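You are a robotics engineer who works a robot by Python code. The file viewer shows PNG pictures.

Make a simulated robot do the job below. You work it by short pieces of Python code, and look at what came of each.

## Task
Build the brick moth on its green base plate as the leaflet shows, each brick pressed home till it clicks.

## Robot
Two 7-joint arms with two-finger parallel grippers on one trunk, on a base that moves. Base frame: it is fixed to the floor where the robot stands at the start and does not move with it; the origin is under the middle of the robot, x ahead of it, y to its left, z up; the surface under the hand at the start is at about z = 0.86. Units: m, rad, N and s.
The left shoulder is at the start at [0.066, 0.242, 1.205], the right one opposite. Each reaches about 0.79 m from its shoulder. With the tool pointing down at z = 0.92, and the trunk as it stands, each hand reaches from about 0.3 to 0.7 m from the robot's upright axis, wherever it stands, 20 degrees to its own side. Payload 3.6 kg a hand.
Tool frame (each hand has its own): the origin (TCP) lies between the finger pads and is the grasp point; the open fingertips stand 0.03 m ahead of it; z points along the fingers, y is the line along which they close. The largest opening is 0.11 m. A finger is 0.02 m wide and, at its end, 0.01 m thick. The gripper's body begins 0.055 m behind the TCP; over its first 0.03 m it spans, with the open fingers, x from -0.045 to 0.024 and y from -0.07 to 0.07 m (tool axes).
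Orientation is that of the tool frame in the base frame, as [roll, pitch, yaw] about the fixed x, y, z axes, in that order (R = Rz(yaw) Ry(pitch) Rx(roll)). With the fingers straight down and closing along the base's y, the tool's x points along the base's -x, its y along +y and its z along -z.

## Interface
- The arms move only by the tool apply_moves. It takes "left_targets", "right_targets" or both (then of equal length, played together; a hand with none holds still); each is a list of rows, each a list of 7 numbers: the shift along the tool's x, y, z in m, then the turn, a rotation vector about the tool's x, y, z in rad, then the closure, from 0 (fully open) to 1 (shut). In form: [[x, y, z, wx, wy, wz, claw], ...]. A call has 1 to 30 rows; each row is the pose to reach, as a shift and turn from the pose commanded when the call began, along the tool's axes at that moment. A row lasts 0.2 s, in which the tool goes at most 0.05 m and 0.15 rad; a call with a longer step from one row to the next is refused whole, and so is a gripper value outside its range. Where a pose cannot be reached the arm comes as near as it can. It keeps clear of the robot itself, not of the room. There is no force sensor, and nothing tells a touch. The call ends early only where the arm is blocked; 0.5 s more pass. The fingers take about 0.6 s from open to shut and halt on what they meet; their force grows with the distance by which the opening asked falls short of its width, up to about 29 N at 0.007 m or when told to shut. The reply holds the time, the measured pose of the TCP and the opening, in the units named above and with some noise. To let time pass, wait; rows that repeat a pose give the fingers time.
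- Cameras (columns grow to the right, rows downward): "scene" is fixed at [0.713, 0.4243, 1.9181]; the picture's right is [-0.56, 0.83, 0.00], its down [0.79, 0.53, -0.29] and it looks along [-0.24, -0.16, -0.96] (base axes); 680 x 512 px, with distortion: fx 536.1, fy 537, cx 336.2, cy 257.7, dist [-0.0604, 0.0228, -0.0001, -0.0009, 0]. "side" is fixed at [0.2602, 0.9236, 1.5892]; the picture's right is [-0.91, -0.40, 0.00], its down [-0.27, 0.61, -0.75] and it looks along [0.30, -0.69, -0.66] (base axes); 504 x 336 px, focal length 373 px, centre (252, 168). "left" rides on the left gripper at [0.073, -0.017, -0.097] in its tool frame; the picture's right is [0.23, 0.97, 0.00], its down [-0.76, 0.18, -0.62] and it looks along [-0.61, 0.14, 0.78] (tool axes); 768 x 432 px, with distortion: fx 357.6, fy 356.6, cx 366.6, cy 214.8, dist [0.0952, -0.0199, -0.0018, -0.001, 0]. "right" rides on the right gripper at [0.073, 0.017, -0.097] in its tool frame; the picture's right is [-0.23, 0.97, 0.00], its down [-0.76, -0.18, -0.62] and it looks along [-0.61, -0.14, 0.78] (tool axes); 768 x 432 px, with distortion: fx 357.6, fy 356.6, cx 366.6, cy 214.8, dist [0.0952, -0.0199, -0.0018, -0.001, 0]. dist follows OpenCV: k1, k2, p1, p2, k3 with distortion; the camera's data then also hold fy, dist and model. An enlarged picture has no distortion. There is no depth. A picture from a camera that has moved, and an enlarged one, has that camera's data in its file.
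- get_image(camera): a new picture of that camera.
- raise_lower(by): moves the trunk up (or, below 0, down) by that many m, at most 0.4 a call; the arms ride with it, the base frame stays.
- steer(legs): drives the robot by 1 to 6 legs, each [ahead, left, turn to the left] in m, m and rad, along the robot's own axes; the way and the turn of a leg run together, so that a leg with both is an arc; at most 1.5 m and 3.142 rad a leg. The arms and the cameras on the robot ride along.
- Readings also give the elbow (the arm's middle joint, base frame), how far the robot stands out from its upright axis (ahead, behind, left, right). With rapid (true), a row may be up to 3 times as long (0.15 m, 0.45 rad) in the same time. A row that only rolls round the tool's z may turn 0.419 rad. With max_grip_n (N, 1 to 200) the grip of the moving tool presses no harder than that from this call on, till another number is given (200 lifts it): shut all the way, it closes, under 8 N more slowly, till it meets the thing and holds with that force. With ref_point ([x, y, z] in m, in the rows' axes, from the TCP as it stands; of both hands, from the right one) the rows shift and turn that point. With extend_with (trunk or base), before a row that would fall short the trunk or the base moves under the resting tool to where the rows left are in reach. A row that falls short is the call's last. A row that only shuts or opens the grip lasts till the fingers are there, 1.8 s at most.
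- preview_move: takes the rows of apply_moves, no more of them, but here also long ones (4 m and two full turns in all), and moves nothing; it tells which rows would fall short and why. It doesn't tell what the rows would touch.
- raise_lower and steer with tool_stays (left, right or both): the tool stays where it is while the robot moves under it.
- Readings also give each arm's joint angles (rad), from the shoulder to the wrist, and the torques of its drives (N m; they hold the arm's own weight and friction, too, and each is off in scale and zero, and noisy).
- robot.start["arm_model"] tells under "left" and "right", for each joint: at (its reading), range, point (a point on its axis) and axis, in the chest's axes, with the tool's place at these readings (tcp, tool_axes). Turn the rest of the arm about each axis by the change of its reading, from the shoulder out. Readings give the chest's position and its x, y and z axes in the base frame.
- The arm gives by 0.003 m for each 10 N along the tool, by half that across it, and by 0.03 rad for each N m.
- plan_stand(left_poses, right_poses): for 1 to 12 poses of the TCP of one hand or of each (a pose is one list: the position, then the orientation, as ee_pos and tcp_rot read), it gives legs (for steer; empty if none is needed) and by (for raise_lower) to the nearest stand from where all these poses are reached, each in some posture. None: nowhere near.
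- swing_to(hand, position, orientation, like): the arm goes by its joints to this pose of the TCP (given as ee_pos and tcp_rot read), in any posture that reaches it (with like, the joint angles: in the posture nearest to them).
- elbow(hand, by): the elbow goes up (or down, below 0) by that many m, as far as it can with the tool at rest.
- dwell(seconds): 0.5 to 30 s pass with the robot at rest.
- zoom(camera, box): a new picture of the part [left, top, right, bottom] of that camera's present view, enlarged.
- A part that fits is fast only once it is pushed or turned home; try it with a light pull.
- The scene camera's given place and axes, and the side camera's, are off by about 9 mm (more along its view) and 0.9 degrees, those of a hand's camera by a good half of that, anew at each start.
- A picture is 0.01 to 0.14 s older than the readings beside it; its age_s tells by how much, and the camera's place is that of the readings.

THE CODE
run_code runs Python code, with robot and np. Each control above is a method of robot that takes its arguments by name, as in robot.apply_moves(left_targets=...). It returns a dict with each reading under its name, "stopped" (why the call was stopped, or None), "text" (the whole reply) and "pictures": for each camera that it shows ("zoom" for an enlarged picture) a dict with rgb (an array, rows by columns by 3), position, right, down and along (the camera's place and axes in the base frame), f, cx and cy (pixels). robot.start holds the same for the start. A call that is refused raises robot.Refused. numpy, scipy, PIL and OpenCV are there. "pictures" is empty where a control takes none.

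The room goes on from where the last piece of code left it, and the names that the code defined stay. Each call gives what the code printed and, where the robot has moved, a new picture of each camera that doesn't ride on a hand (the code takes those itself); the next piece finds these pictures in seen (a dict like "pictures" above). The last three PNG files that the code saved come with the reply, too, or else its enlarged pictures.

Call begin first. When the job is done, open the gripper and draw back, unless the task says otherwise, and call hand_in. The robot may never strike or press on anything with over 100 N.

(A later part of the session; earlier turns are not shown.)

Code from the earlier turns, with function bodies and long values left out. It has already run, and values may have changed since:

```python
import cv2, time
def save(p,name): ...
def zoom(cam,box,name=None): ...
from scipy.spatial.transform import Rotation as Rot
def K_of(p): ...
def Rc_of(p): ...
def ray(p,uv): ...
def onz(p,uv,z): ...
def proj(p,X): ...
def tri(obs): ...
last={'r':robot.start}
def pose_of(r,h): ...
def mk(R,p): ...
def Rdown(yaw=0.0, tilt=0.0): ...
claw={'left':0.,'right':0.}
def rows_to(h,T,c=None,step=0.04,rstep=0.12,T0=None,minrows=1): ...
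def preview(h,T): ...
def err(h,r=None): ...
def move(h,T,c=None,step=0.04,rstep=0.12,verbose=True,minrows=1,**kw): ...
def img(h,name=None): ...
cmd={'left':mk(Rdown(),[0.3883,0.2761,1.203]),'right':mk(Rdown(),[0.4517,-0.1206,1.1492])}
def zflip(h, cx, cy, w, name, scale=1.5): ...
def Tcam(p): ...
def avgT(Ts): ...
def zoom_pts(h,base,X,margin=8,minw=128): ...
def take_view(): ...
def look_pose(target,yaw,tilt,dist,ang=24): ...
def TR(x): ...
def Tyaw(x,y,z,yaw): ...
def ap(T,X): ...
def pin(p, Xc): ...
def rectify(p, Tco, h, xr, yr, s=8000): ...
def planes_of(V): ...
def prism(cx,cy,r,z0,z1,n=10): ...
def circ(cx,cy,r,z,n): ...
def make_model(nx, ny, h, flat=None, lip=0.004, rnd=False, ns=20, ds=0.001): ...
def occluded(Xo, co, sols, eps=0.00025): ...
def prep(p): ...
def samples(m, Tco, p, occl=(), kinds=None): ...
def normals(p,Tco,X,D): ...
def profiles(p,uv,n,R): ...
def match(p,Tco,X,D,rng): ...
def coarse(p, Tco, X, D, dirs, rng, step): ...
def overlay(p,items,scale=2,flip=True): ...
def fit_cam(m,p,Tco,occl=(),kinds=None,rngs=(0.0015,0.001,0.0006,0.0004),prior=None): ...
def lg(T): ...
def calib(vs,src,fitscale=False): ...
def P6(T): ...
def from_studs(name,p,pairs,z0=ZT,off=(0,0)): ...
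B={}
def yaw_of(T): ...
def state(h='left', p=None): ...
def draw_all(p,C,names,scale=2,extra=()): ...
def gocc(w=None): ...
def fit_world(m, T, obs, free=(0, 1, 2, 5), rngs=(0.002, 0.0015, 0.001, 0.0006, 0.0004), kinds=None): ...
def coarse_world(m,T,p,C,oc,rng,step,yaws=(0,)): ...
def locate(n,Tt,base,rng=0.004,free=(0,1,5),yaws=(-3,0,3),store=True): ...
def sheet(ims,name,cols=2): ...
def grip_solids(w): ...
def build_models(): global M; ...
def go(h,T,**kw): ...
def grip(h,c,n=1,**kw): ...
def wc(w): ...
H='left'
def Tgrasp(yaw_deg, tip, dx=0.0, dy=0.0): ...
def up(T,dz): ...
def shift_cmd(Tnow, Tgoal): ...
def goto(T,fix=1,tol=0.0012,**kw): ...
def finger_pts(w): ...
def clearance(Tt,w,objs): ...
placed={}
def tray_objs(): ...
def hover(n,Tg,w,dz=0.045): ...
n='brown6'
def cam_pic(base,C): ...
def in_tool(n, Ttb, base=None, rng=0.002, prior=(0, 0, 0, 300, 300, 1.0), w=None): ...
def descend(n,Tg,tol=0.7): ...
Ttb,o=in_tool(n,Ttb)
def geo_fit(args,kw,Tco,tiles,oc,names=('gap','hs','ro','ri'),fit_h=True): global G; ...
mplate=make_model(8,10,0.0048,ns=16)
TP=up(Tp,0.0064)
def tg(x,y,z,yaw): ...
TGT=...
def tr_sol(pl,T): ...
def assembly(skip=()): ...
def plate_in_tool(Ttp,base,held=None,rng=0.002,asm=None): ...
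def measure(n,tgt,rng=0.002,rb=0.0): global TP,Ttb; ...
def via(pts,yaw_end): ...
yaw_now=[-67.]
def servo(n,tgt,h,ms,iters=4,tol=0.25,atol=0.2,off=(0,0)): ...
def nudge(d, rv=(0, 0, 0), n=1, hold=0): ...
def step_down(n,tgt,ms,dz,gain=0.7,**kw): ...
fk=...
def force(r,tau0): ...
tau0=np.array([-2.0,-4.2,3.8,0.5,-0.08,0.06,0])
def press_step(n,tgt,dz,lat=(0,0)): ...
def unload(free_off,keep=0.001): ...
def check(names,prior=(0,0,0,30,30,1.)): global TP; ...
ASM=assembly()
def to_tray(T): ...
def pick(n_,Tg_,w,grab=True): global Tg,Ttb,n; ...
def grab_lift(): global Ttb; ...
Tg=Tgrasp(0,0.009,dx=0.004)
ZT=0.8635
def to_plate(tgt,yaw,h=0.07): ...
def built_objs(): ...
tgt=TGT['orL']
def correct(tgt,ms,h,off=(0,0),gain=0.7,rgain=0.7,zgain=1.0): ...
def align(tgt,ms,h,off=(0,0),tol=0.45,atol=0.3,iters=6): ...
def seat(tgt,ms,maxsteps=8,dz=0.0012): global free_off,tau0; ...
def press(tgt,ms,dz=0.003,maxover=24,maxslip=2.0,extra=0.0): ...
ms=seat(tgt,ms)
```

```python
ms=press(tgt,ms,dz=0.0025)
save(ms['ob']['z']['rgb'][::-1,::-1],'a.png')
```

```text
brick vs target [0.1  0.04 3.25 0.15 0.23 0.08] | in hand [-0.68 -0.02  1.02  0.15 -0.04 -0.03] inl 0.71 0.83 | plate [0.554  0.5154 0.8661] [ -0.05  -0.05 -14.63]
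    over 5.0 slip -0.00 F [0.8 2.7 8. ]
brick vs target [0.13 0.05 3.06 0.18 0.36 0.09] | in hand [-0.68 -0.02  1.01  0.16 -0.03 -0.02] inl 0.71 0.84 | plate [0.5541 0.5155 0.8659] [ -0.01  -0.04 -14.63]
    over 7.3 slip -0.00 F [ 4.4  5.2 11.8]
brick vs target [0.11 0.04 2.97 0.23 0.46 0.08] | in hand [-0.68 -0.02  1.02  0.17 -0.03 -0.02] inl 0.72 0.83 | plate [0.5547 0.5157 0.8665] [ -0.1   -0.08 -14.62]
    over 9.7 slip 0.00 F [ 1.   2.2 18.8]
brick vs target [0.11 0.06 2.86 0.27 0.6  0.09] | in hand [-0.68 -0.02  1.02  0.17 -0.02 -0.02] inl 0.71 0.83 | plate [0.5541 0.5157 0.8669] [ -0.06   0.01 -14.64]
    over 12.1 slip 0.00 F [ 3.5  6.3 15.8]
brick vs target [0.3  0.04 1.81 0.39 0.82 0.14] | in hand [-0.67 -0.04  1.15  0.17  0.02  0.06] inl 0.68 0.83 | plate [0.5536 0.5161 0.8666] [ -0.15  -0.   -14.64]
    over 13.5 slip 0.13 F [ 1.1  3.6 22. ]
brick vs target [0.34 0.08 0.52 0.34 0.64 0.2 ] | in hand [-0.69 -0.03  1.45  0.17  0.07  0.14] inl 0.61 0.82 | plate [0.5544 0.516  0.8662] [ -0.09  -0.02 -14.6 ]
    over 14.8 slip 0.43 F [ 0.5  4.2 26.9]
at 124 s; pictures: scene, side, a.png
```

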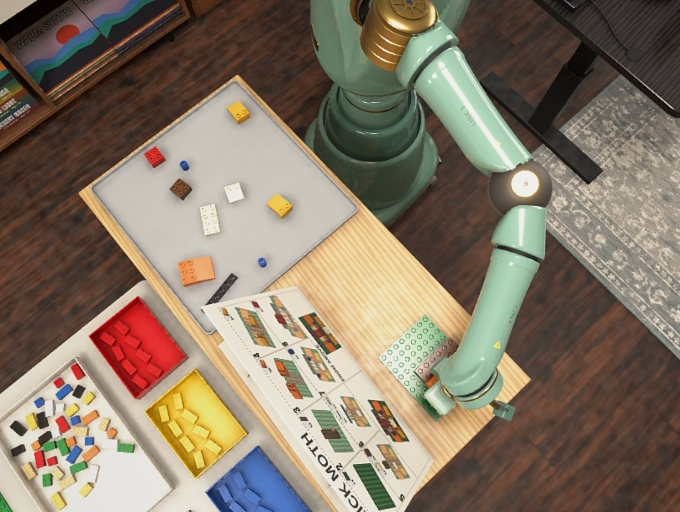

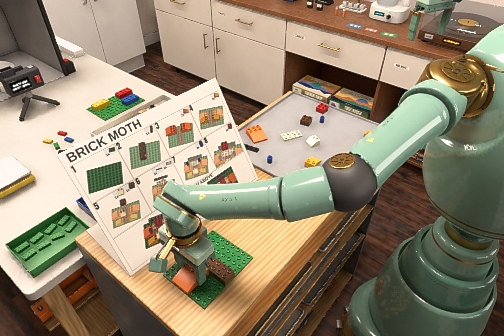

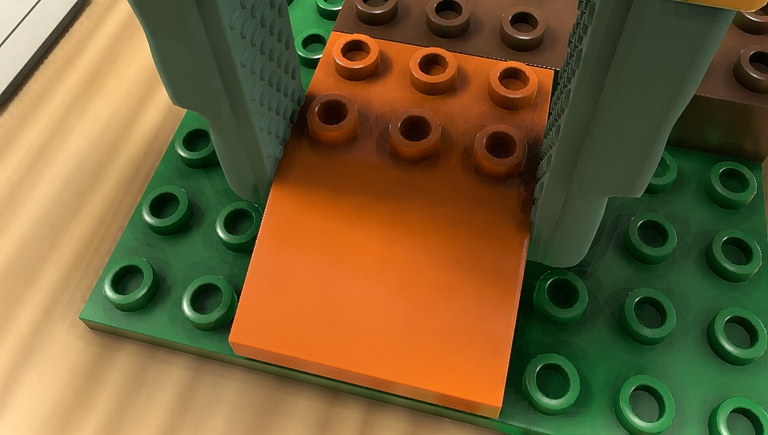

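```python
def level_press(tgt,ms,dz=0.0015,g=1.0):
    z0=ms['z0']; e=lg(ms['E']); rv=-g*np.radians(np.r_[e[3:5],0]); arm=np.linalg.inv(Ttb)[:3,3]; d=np.cross(rv,arm)+[0,0,-dz]
    r=nudge(tgt[:3,:3]@d,tgt[:3,:3]@rv,hold=1); ms=measure(n,tgt,0.002); e=lg(ms['E']); ms['z0']=z0
    print('    over %.1f'%(e[2]-(cmd[H][2,3]-z0)*1000),'F',force(r,tau0).round(1)); return ms
ms=level_press(tgt,ms); ms=level_press(tgt,ms,g=0.7)
```

```text
brick vs target [ 0.41 -0.04  0.5  -0.04  0.37  0.1 ] | in hand [-0.82 -0.08  3.02  0.17  0.12  0.12] inl 0.59 0.81 | plate [0.5537 0.5162 0.8665] [ -0.03   0.03 -14.53]
    over 16.2 F [ 0.2  3.7 25.8]
brick vs target [ 0.5  -0.03  0.17 -0.02 -0.24  0.14] | in hand [-0.79 -0.08  3.15  0.17  0.16  0.17] inl 0.56 0.81 | plate [0.554  0.5165 0.8666] [ -0.15  -0.03 -14.54]
    over 17.3 F [ 1.8  4.6 25. ]
at 125 s; pictures: scene, side, 534_zoom.png, 535_zoom.png, 536_zoom.png
```

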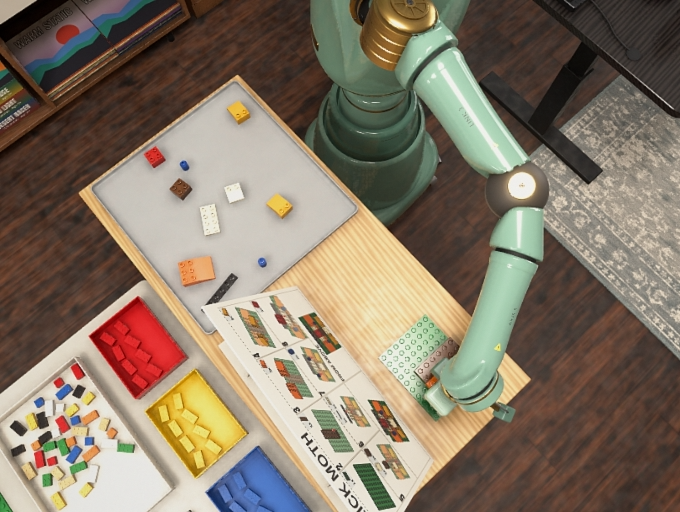

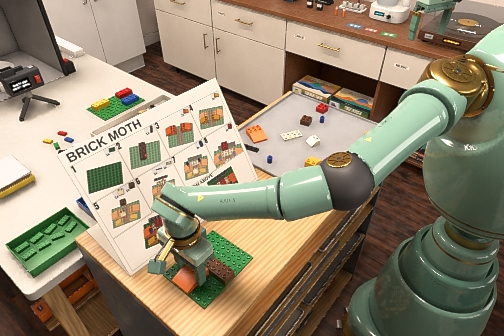

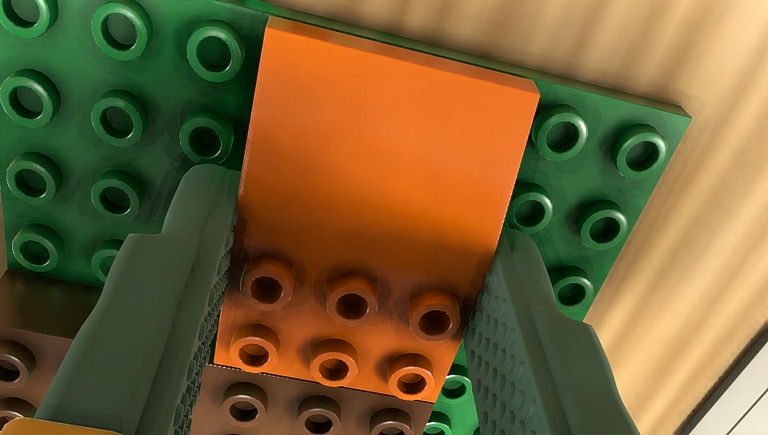

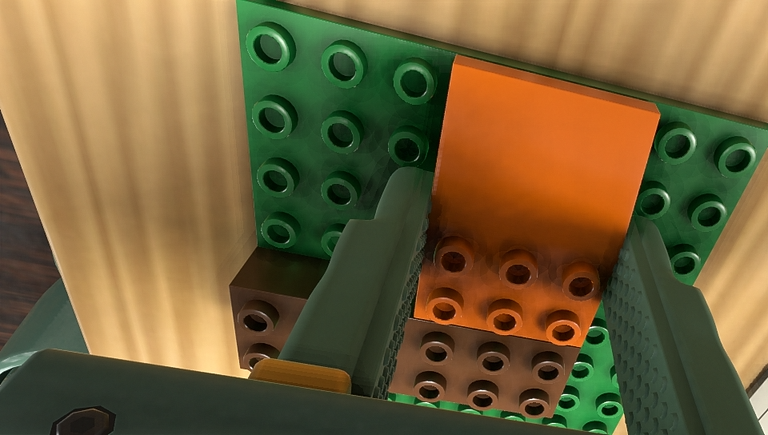

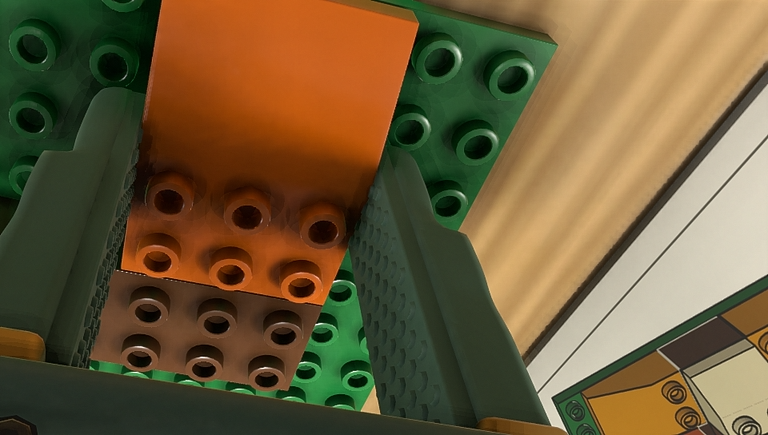

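```python
def release(tgt,w,rise=0.03):
    global ASM
    unload(free_off); grip(H,wc(w),2)
    go(H,up(cmd[H],rise),step=0.01,verbose=False)
    placed[n]=tgt; ASM=assembly()
def view(target_plate,yaw,tilt,dist,c=0.0):
    T=look_pose(ap(TP,target_plate),yaw_of(TP)+yaw,tilt,dist); r=go(H,T,c=c,verbose=False); yaw_now[0]=yaw_of(TP)+yaw; return T
release(tgt,0.058,0.045)
T=look_pose(ap(TP,[0.008,0.045,0.01]),yaw_of(TP)-60,20,0.20); print(T[:3,3], (T@np.array([0.073,-0.017,-0.097,1]))[:3])
view([0.008,0.045,0.01],-60,20,0.20)
ims=check([n]); save(cv2.resize(ims[0],None,fx=2,fy=2,interpolation=cv2.INTER_CUBIC),'a.png')
```

```text
unloaded 14.5 F [-1.2 -0.4  5.5]
width 0.0576 None
[0.5605 0.5925 0.9534] [0.517  0.686  1.0196]
plate [0.556  0.5162 0.8667] [ -0.03   0.02 -14.95] inl 0.72
  or1 height only 0.70 inl 0.64 | free [0.24 0.36 0.27 0.03 1.05 0.01] inl 0.84
at 130 s; pictures: scene, side, a.png
```

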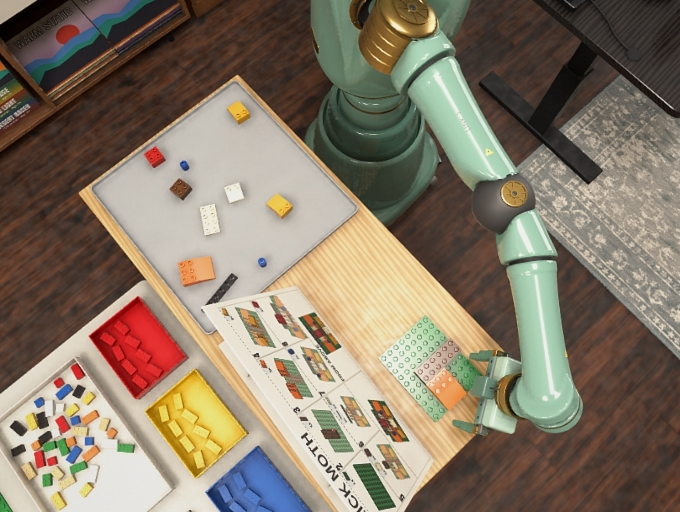

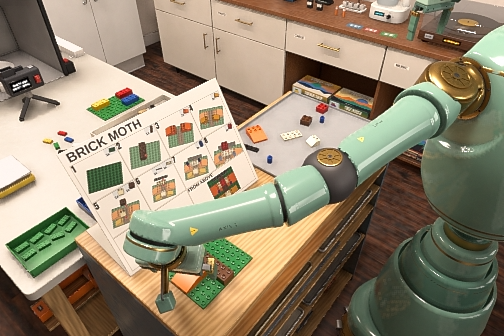

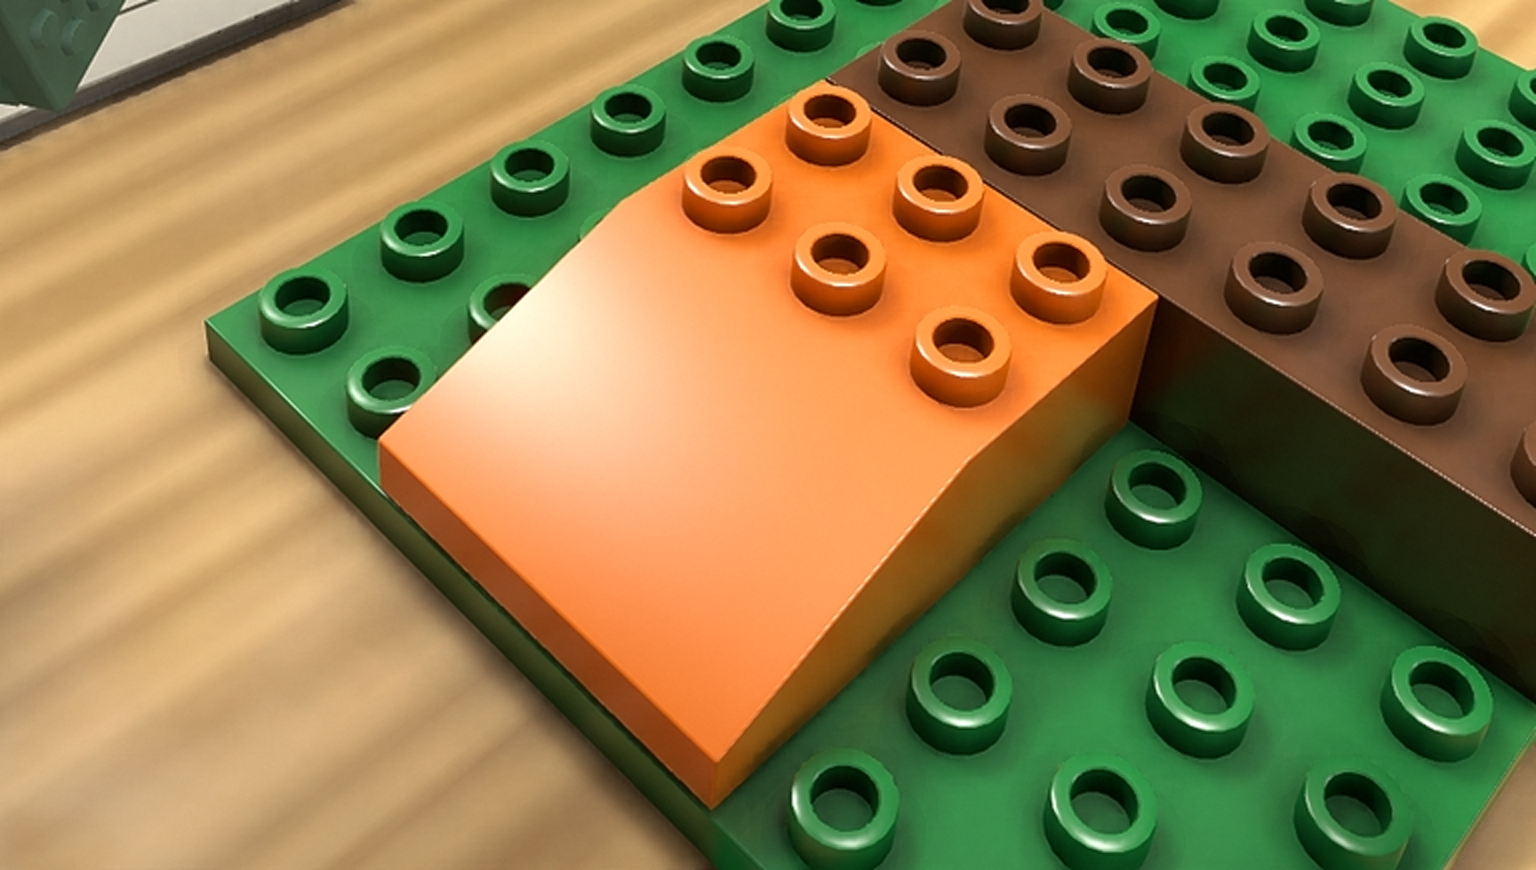

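```python
def tool_in_plate():
    global TP
    Tt,base=state(); Ttp,op=plate_in_tool(np.linalg.inv(Tt)@TP,base,None,0.002); TP=Tt@Ttp
    return Tt,np.linalg.inv(Ttp),op
def tap(pt,yaw,over=0.02,Fmax=38,w=0.0,hov=0.03,rise=0.035):
    # press with the fingertips at pt (plate frame; z = height of tip end at first contact)
    global tau0
    Gp=mk(Rdown(np.radians(yaw)),np.array(pt)+[0,0,0.03])
    if abs(claw[H]-wc(w))>0.01: grip(H,wc(w),1)
    go(H,TP@up(Gp,hov),verbose=False); yaw_now[0]=yaw_of(TP)+yaw
    for hh in(0.008,0.003):
        Tt,Tpt,op=tool_in_plate(); go(H,shift_cmd(Tt,TP@up(Gp,hh)),verbose=False,step=0.012)
    Tt,Tpt,op=tool_in_plate(); print('tip',((Tpt@[0,0,0.03,1])[:3]*1000).round(1),'inl %.2f'%op['inl'])
    tau0=np.array(last['r']['left_joint torques']); zc=cmd[H][2,3]; gap=(Tpt@[0,0,0.03,1])[2]-pt[2]; C0=cmd[H].copy()
    done=-gap
    for d in [gap+0.005]+[0.004]*20:
        d=min(d,over-done)
        if d<1e-4: break
        r=nudge((0,0,-d),n=2); done+=d; F=force(r,tau0); Tt,Tpt,op=tool_in_plate()
        print('  over %.1f'%(done*1000),'tip',((Tpt@[0,0,0.03,1])[:3]*1000).round(2),'F',F.round(1))
        if F[2]>Fmax or r['stopped']: break
    go(H,C0,verbose=False,step=0.008); go(H,up(C0,rise),verbose=False,step=0.02)
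go(H,mk(Rdown(np.radians(-30)),[0.56,0.57,0.97]),verbose=False)
tap([0.008,0.048+0.012,0.0170],0,over=0.02)
view([0.008,0.045,0.01],-60,20,0.20)
ims=check(['or1']); save(cv2.resize(ims[0],None,fx=2,fy=2,interpolation=cv2.INTER_CUBIC),'a.png')
```

```text
width 0.0 None
tip [ 8.4 60.5 19.8] inl 0.83
  over 5.0 tip [ 8.38 60.54 18.35] F [ 0.1  1.3 13.6]
  over 9.0 tip [ 8.36 60.51 18.23] F [ 0.6  2.8 21.5]
  over 13.0 tip [ 8.41 60.59 17.63] F [ 0.4  3.7 26.1]
  over 17.0 tip [ 8.41 60.56 17.53] F [ 0.8  4.6 32.4]
STOPPED stopped in row 2 (left hand): the arm was blocked; the commanded pose is now the measured one t: 139.2
left_ee_pos: [0.5808, 0.5762, 0.9144]
left_tcp_rot: [-3.131, 0.009, 2.88]
left_gripper_width: 0.0
left_joint angles: [1.639, 1.911, -1.995, 0.911, 2.325, -1.431, -0.206]
left_joint torques: [-1.21, 1.04, 0.93, -0.17, 0.07, -0.28, 0.06]
left_elbow: [0.3313, 0.4589, 1.1961]
right_ee_pos: [0.2
  over 20.0 tip [ 8.46 61.71 17.65] F [1.5 1.9 8.5]
plate [0.5571 0.518  0.8663] [ -0.    -0.02 -15.03] inl 0.73
  or1 height only 0.11 inl 0.82 | free [ 0.53  0.51 -0.59  0.5   0.08  0.01] inl 0.82
at 144 s; pictures: scene, side, a.png
```

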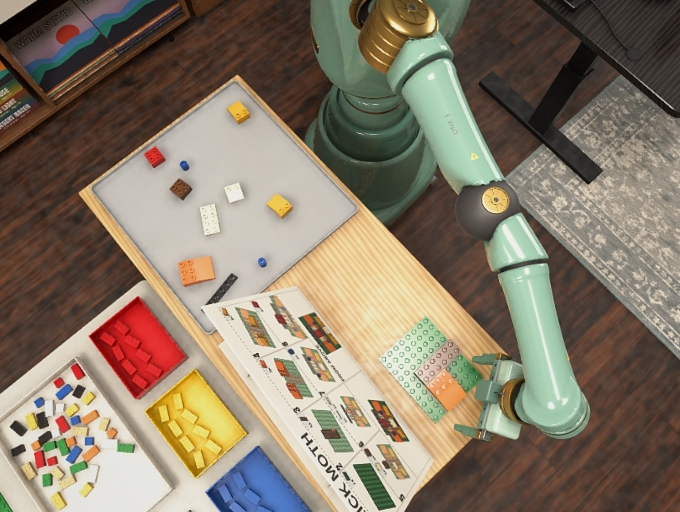

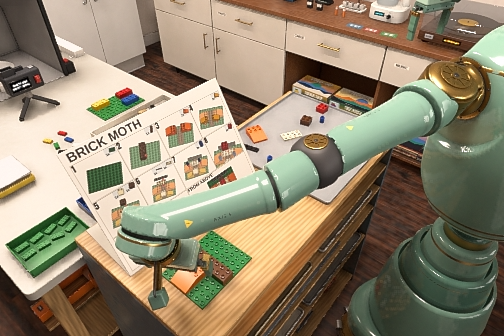

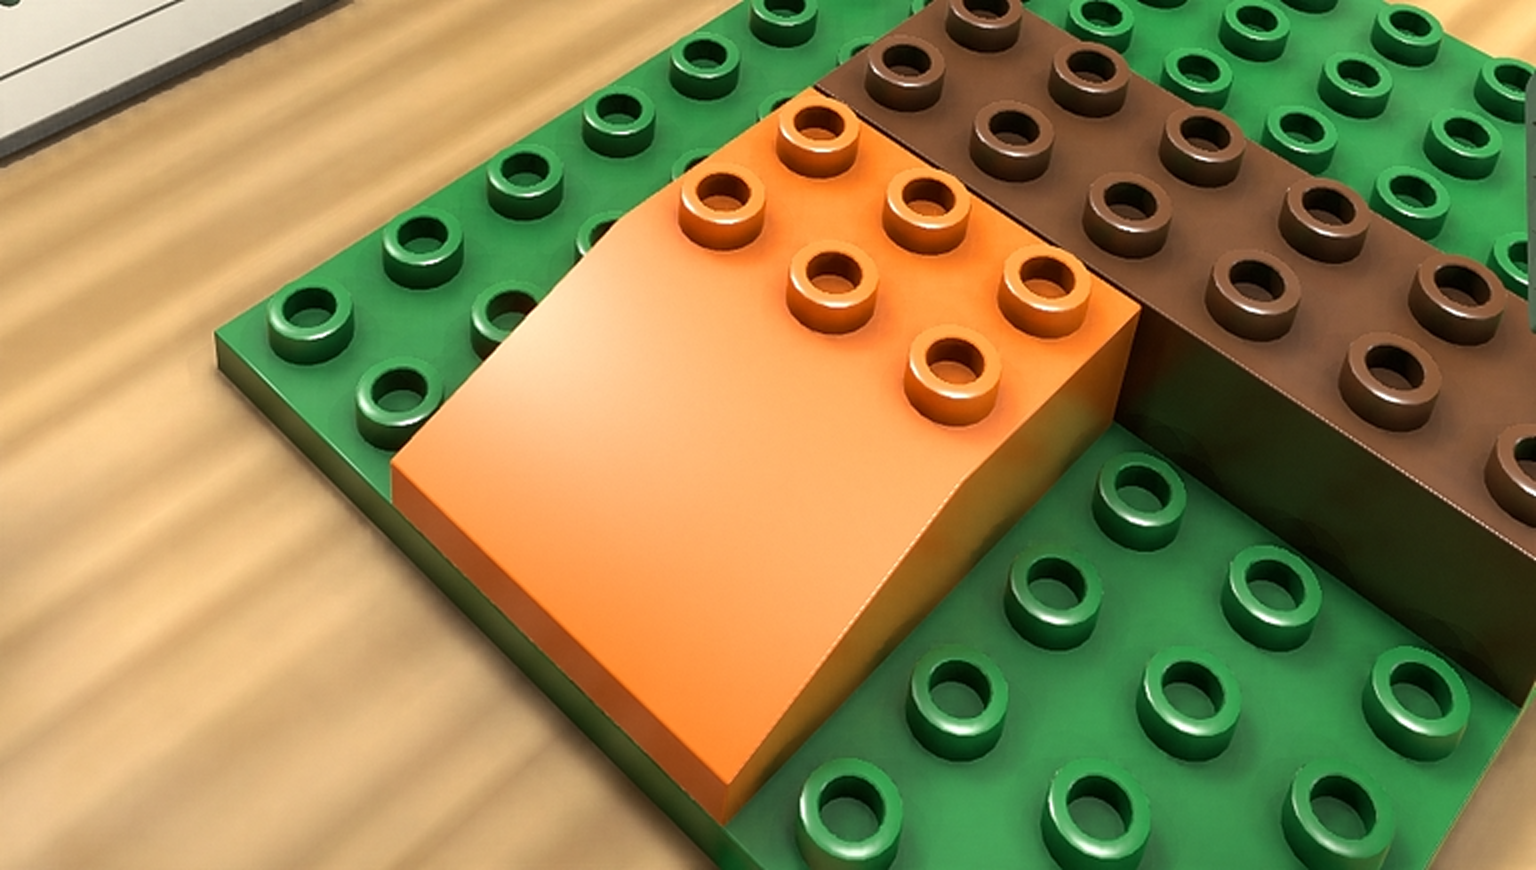

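```python
Tt,_=state(); print(lg(np.linalg.inv(cmd[H])@Tt)); cmd[H]=Tt.copy()
def nudge(d,rv=(0,0,0),n=1,hold=0):
    C=cmd[H].copy(); Rp=Rot.from_euler('z',np.radians(yaw_of(TP))).as_matrix()
    C[:3,3]+=Rp@np.array(d); C[:3,:3]=Rot.from_rotvec(Rp@np.array(rv,float)).as_matrix()@C[:3,:3]
    rows=rows_to(H,C,minrows=n); rows+= [rows[-1]]*hold
    r=robot.apply_moves(left_targets=rows); last['r']=r; cmd[H]=C
    if r['stopped']: print('STOPPED',r['stopped']); cmd[H]=pose_of(r,H)
    return r
go(H,mk(Rdown(np.radians(-50)),[0.52,0.55,1.0]),verbose=False); yaw_now[0]=-50
Tg=Tgrasp(0,0.009,dx=-0.0005)
print(clearance(B['or2']@Tg,0.064,tray_objs()))
to_tray(B['or2']@Tg)
```

```text
[ -4.6645   5.3029 -19.6002  -0.3074  -0.5889  -0.0033]
{'or2': np.float64(8.2), 'black': np.float64(18.0)}
joints [1.286, 1.038, -1.044, 1.452, 2.08, -2.124, 1.079] elbow [0.4875, 0.2614, 1.154] w 0.11
at 151 s; pictures: scene, side
```

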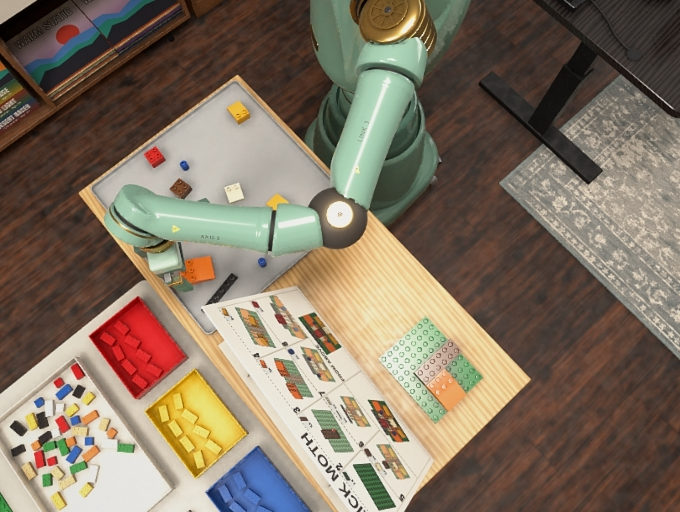

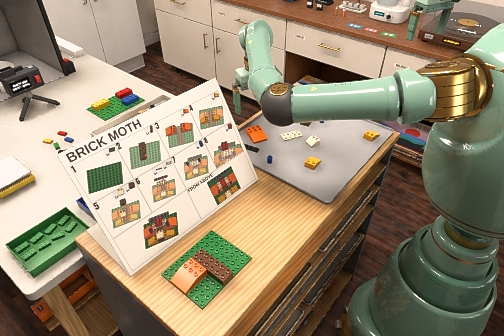

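```python
LBR=np.array([0.567,0.211,0.86]);LU=np.array([0.132,0.394,0]);LV=np.array([0.144,-0.051,0.26])
LP=np.array([LBR+a*LU+b*LV for a in np.linspace(0,1,60) for b in np.linspace(0,1,45)])
def leaf_clear(r=None):
    r=last['r'] if r is None else r; tcp,pts,axs=fk(r); T=pose_of(r,H); el=np.array(r['left_elbow'])
    def seg(a,b,rad): return round(1000*(min(np.linalg.norm(LP-(a+(b-a)*t),axis=1).min() for t in np.linspace(0,1,15))-rad))
    body=ap(T,[(x,y,z) for x in(-0.047,0.03) for y in np.linspace(-0.075,0.075,6) for z in(-0.055,-0.08,-0.11)])
    return dict(fore=seg(el,pts[5],0.052),wrist=seg(pts[5],ap(T,[0,0,-0.1]),0.05),cam=seg(ap(T,[0.03,0,-0.13]),ap(T,[0.085,-0.017,-0.11]),0.03),body=round(1000*min(np.linalg.norm(LP-b,axis=1).min() for b in body)))
print(leaf_clear())
ims=pick('or2',Tg,0.064,grab=False); print(leaf_clear())
sheet(ims[:1]+grab_lift(),'a.png')
```

```text
{'fore': 85, 'wrist': 96, 'cam': 109, 'body': 65}
clear {'or2': np.float64(8.2), 'black': np.float64(18.0)}
at [0.6524 0.0272 0.9486] err [-0.76  0.5   1.09 -0.21 -0.12  0.1 ]
or2 [0.6517 0.0292 0.8635] -40.71 inl 0.86 658 moved [-3.3  0.9  0.   0.   0.   0. ]
at [0.6524 0.0297 0.9066] err [ 1.07  0.09  0.05 -0.18 -0.04  0.07]
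or2 [0.6524 0.028  0.8635] -40.74 inl 0.85 651 moved [ 1.4 -0.5  0.   0.   0.  -0. ]
 tool vs wanted [ 0.62  1.26 -4.05  0.11 -0.15 -0.1 ]
at [0.6516 0.0284 0.9032] err [-0.38  0.1   0.68  0.28  0.22  0.06]
or2 [0.6516 0.028  0.8635] -40.77 inl 0.85 651 moved [-0.7 -0.5  0.   0.   0.  -0. ]
 tool vs wanted [-0.32  0.32 -0.68 -0.07  0.35 -0.1 ]
before [-0.21 -0.4  -0.4  -0.06 -0.35 -0.08] 0.81
{'fore': 62, 'wrist': 94, 'cam': 102, 'body': 77}
width 0.0466 None
lifted [-0.5   0.    0.22 -0.02 -0.44 -0.1 ] 0.81 0.0466
lifted [-0.49 -0.01  0.21 -0.   -0.49 -0.09] 0.81 0.0466
at 157 s; pictures: scene, side, a.png
```

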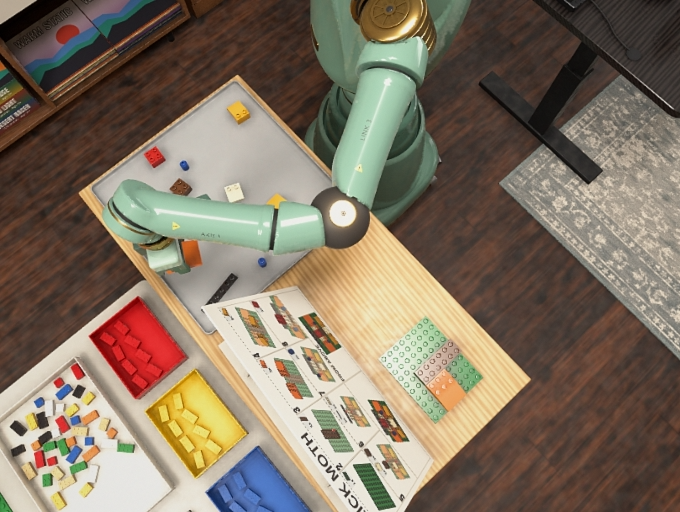

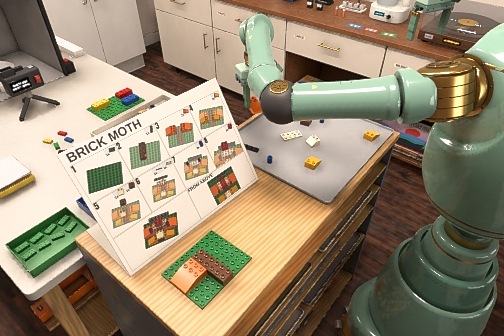

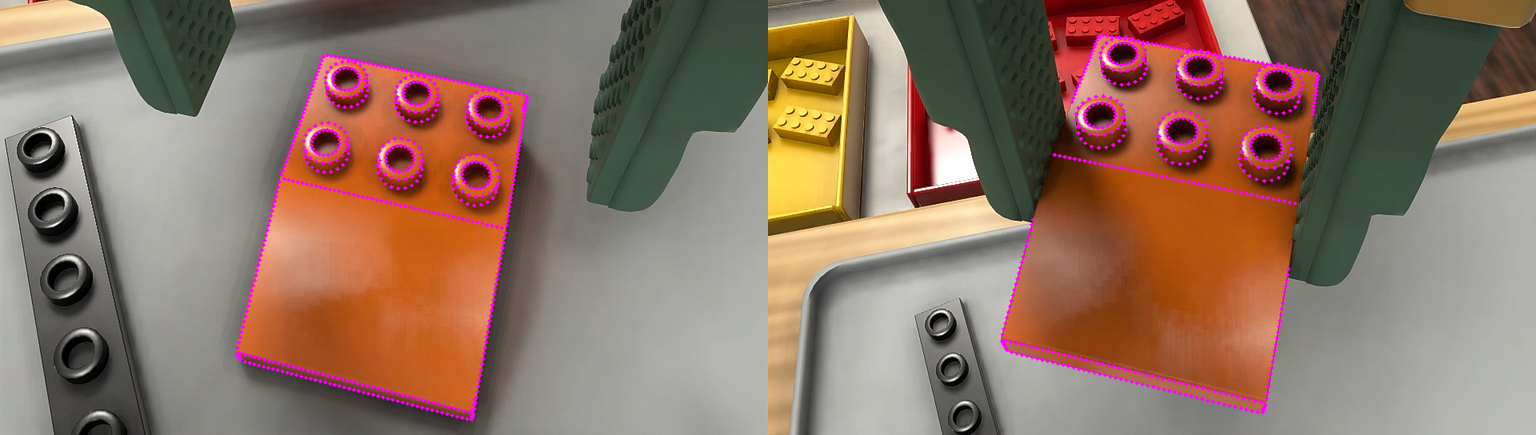

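```python
def measure(n,tgt,rng=0.002,rb=0.0):
    global TP,Ttb
    Tt,base=state()
    Ttb,ob=in_tool(n,Ttb,base,rng=rb,prior=(0,0,0,60,60,1.) if M[n]['nx']*M[n]['ny']>4 else (0,0,0,150,150,1.))
    Ttp,op=plate_in_tool(np.linalg.inv(Tt)@TP,base,(n,Ttb),rng)
    TP=Tt@Ttp
    E=np.linalg.inv(tgt)@np.linalg.inv(Ttp)@Ttb
    print('vs target',lg(E).round(2),'| hand',lg(Tg@Ttb).round(2),'inl %.2f %.2f'%(ob['inl'],op['inl']),'| plate',TP[:2,3],round(yaw_of(TP),2))
    return dict(Tt=Tt,E=E,ob=ob,op=op,base=base)
tgt=TGT['orR']
print('finger clearance at home',clearance(TP@tgt@np.linalg.inv(Ttb),0.060,built_objs()))
to_plate(tgt,75); print(leaf_clear())
ms=measure(n,tgt,0.005)
ms=align(tgt,ms,0.028,off=(-0.002,0),tol=0.8,atol=0.4,iters=3)
ms=align(tgt,ms,0.011,off=(-0.0016,0),tol=0.8,atol=0.4,iters=2); print(leaf_clear())
ms=align(tgt,ms,0.0068,off=(-0.0003,0))
ms=seat(tgt,ms)
sheet(ms['op']['ims']+[ms['ob']['im']],'a.png')
```

```text
finger clearance at home {'plate': np.float64(4.6)}
joints [1.358, 2.124, -1.627, 1.583, 2.168, -1.457, 1.874] elbow [0.2769, 0.4806, 1.2552] w 0.0466
{'fore': 186, 'wrist': 141, 'cam': 147, 'body': 102}
vs target [ 0.97 -0.53 69.55  0.2  -0.53  0.18] | hand [-0.63 -0.04  0.35  0.02 -0.44 -0.06] inl 0.80 0.81 | plate [0.5572 0.5174] -15.07
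vs target [-2.44  1.22 28.37 -0.2  -0.34  0.08] | hand [-0.63 -0.04  0.37  0.06 -0.49 -0.02] inl 0.81 0.74 | plate [0.5573 0.517 ] -15.11
vs target [-1.5   0.34 27.96  0.19  0.08  0.14] | hand [-0.62 -0.02  0.36  0.09 -0.48 -0.  ] inl 0.79 0.72 | plate [0.5569 0.5171] -15.04
vs target [-1.65 -0.98 10.87  0.19  0.21  0.12] | hand [-0.61 -0.01  0.34  0.11 -0.45 -0.02] inl 0.77 0.77 | plate [0.5572 0.5173] -15.04
vs target [-1.77 -0.05 10.16  0.2   0.2   0.1 ] | hand [-0.61 -0.01  0.35  0.11 -0.44 -0.02] inl 0.77 0.77 | plate [0.5571 0.5169] -15.08
{'fore': 155, 'wrist': 111, 'cam': 118, 'body': 73}
vs target [-0.88  0.57  7.48 -0.07 -0.22 -0.44] | hand [-0.61 -0.01  0.35  0.12 -0.46 -0.02] inl 0.78 0.77 | plate [0.5575 0.5168] -15.04
vs target [ 0.03 -0.45  6.83 -0.   -0.13  0.14] | hand [-0.6  -0.01  0.33  0.13 -0.43  0.01] inl 0.76 0.76 | plate [0.5575 0.5166] -15.1
vs target [ 0.05  0.05  6.24 -0.02 -0.12  0.1 ] | hand [-0.59 -0.    0.32  0.15 -0.38  0.01] inl 0.71 0.77 | plate [0.5571 0.5174] -15.07
    over 0.6 F [-1.  -0.4  1.9]
vs target [-0.02 -0.38  4.33 -0.01 -0.07  0.11] | hand [-0.56  0.01  0.29  0.15 -0.36  0.01] inl 0.72 0.78 | plate [0.5564 0.5173] -15.11
    over -0.1 F [-0.2 -0.4 -0.6]
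vs target [ 0.11  0.07  3.71 -0.06 -0.08  0.09] | hand [-0.57  0.01  0.3   0.16 -0.36  0.01] inl 0.72 0.78 | plate [0.5563 0.5169] -15.09
    over 0.5 F [ 2.2 -0.3 -2. ]
vs target [ 0.12  0.1   3.56 -0.08 -0.04  0.06] | hand [-0.57  0.01  0.29  0.17 -0.35  0.01] inl 0.72 0.79 | plate [0.5562 0.517 ] -15.06
    over 1.5 F [-0.1 -1.4  3.9]
vs target [ 0.13  0.09  3.49 -0.09  0.04  0.07] | hand [-0.56  0.02  0.28  0.17 -0.34  0.02] inl 0.72 0.79 | plate [0.5561 0.5171] -15.05
    over 2.7 F [-0.5 -1.   5.8]
at 170 s; pictures: scene, side, a.png
```

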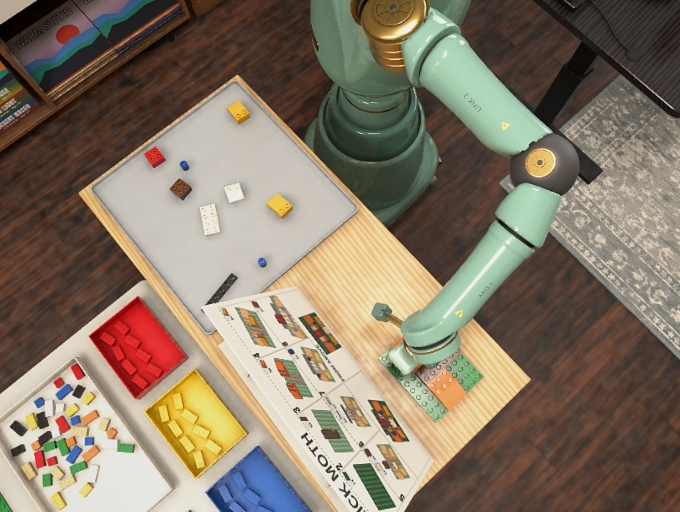

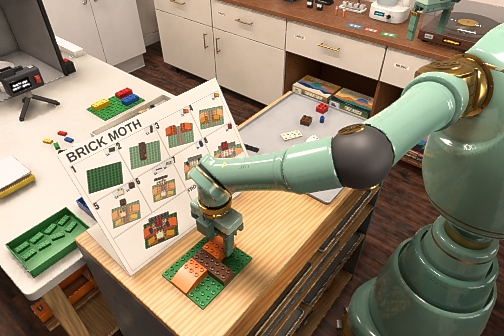

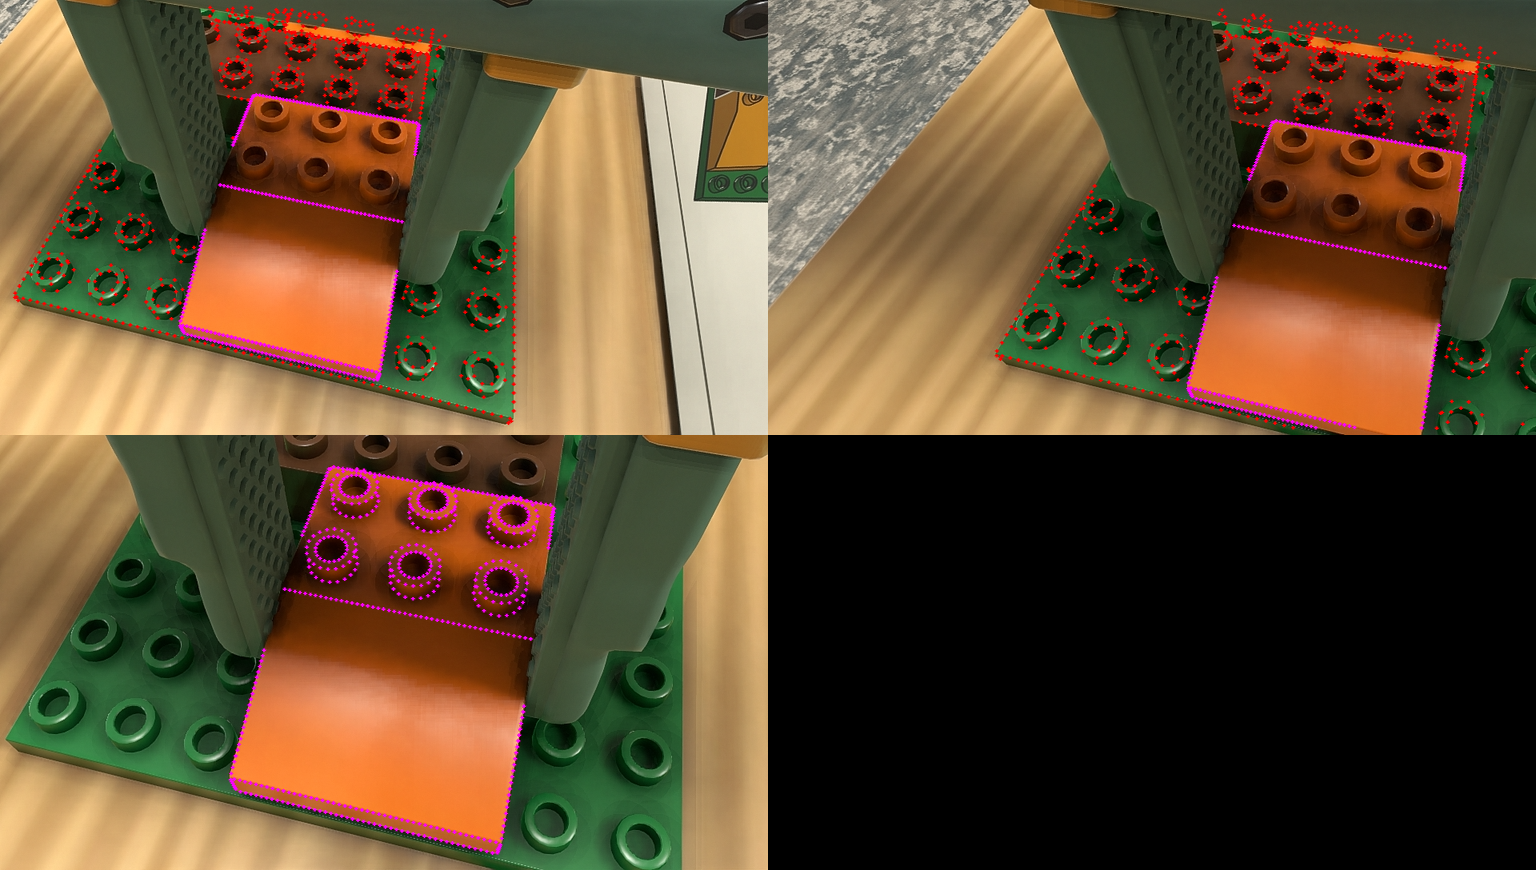

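```python
def grip_solids(w):
    S=[]
    for s in(-1,1):
        V=[(x,s*(w/2+y),z) for x in(-0.0112,0.0112) for y,z in((-0.0005,0.031),(0.011,0.031),(0.019,0.008),(0.026,-0.06),(-0.0005,-0.06))]
        S.append(planes_of(np.array(V)))
    S.append(planes_of(np.array([(x,y,z) for x in(-0.045,0.024) for y in(-0.1,0.1) for z in(-0.085,-0.0552)])))
    return S
def press(tgt,ms,dz=0.0025,maxover=18,maxslip=1.8,g=0.7,extra=1):
    z0=ms['z0']; s0=lg(Tg@Ttb)[2]
    while True:
        ms=level_press(tgt,ms,dz,g); e=lg(ms['E']); over=e[2]-(cmd[H][2,3]-z0)*1000; slip=lg(Tg@Ttb)[2]-s0
        if over>maxover or slip>maxslip or last['r']['stopped'] or np.abs(e[:2]).max()>1.0: break
        if e[2]<0.5:
            if extra==0: break
            extra-=1; dz=0.002
    return ms
ms=press(tgt,ms)
save(ms['ob']['z']['rgb'][::-1,::-1],'a.png')
```

```text
vs target [ 0.09  0.06  3.27 -0.13 -0.06  0.09] | hand [-0.57  0.02  0.29  0.18 -0.34  0.02] inl 0.72 0.88 | plate [0.556  0.5171] -15.06
    over 4.9 F [-0.4  1.3 10.6]
vs target [ 0.11  0.07  3.19 -0.15 -0.09  0.09] | hand [-0.57  0.02  0.29  0.17 -0.34  0.02] inl 0.72 0.88 | plate [0.5561 0.5169] -14.95
    over 7.4 F [ 0.5  1.  11.8]
vs target [ 0.1   0.08  2.98 -0.16  0.13  0.1 ] | hand [-0.57  0.01  0.28  0.17 -0.35  0.02] inl 0.72 0.87 | plate [0.556  0.5168] -15.09
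    over 9.7 F [ 0.8  0.6 16.5]
vs target [ 0.1   0.07  2.93 -0.14  0.08  0.09] | hand [-0.57  0.02  0.29  0.17 -0.34  0.02] inl 0.72 0.87 | plate [0.5561 0.5168] -15.09
    over 12.1 F [ 0.4  2.2 20.6]
vs target [ 0.1   0.06  2.79 -0.19 -0.01  0.09] | hand [-0.57  0.02  0.3   0.16 -0.33  0.01] inl 0.73 0.88 | plate [0.5563 0.5167] -15.05
    over 14.5 F [-2.6  2.6 28.2]
vs target [ 0.21  0.04 -0.17  0.01  0.04  0.05] | hand [-0.52  0.05  0.33  0.28 -0.21 -0.04] inl 0.68 0.92 | plate [0.5558 0.5167] -15.04
    over 14.0 F [-3.3  2.  28.6]
vs target [ 0.18  0.04 -0.13 -0.02  0.06  0.04] | hand [-0.52  0.08  0.87  0.38 -0.11 -0.05] inl 0.70 0.93 | plate [0.5554 0.5166] -15.0
    over 16.0 F [-3.5  2.6 32.7]
at 174 s; pictures: scene, side, a.png
```

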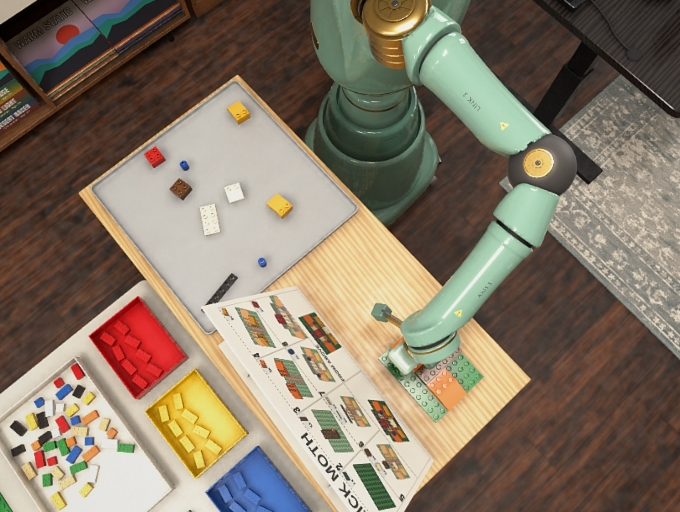

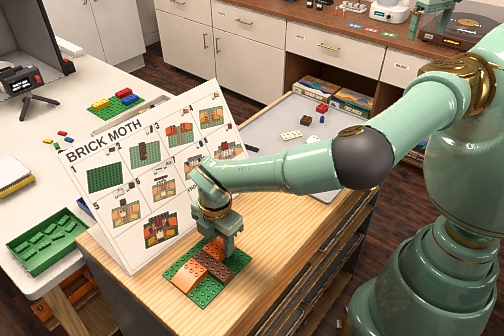

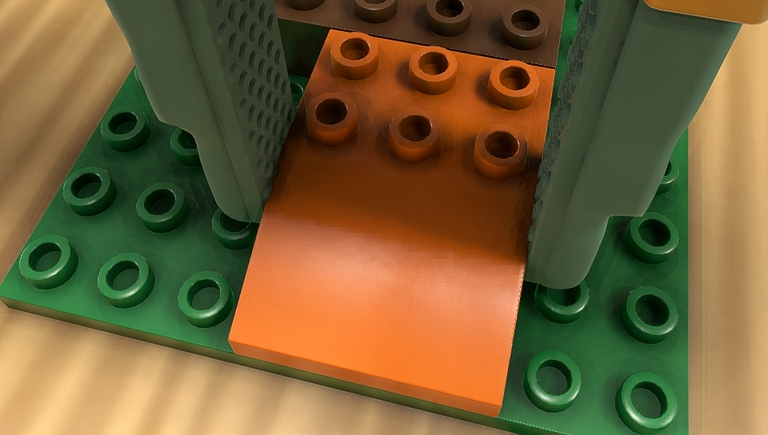

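```python
free_bias=None
def unload(free_off,keep=0.0015):
    Tt,_=state(); C=cmd[H].copy(); C[2,3]=max(C[2,3],Tt[2,3]+free_off-keep)
    if free_bias is not None: C[:2,3]=free_bias[:2,3]; C[:3,:3]=free_bias[:3,:3]
    else: C[:3,:3]=Tt[:3,:3]
    r=move(H,C,verbose=False,minrows=2); print('unloaded F',force(r,tau0).round(1))
release(tgt,0.058,0.05)
view([0.008,-0.04,0.01],50,15,0.21)
ims=check([n]); save(cv2.resize(ims[0],None,fx=2,fy=2,interpolation=cv2.INTER_CUBIC),'a.png')
_seat=seat
def seat(tgt,ms,**kw):
    global free_bias
    ms=_seat(tgt,ms,**kw); free_bias=cmd[H].copy(); return ms
print('yL',clearance(TP@TGT['yL']@Tgrasp(0,0.009,dx=0.001),0.037,built_objs()),clearance(TP@TGT['yL']@Tgrasp(0,0.009,dx=0.001),0.0304,built_objs()))
```

```text
unloaded F [-1.6 -0.7  2.4]
width 0.0574 None
plate [0.5562 0.5184 0.8655] [  0.14  -0.03 -14.99] inl 0.70
  or2 height only 0.16 inl 0.80 | free [ 0.26 -0.28 -0.24 -0.35  0.34 -0.06] inl 0.83
yL {'brown6': np.float64(13.0), 'or1': np.float64(2.9), 'plate': np.float64(4.9)} {'brown6': np.float64(13.0), 'or1': np.float64(5.7), 'plate': np.float64(4.9)}
at 179 s; pictures: scene, side, a.png
```

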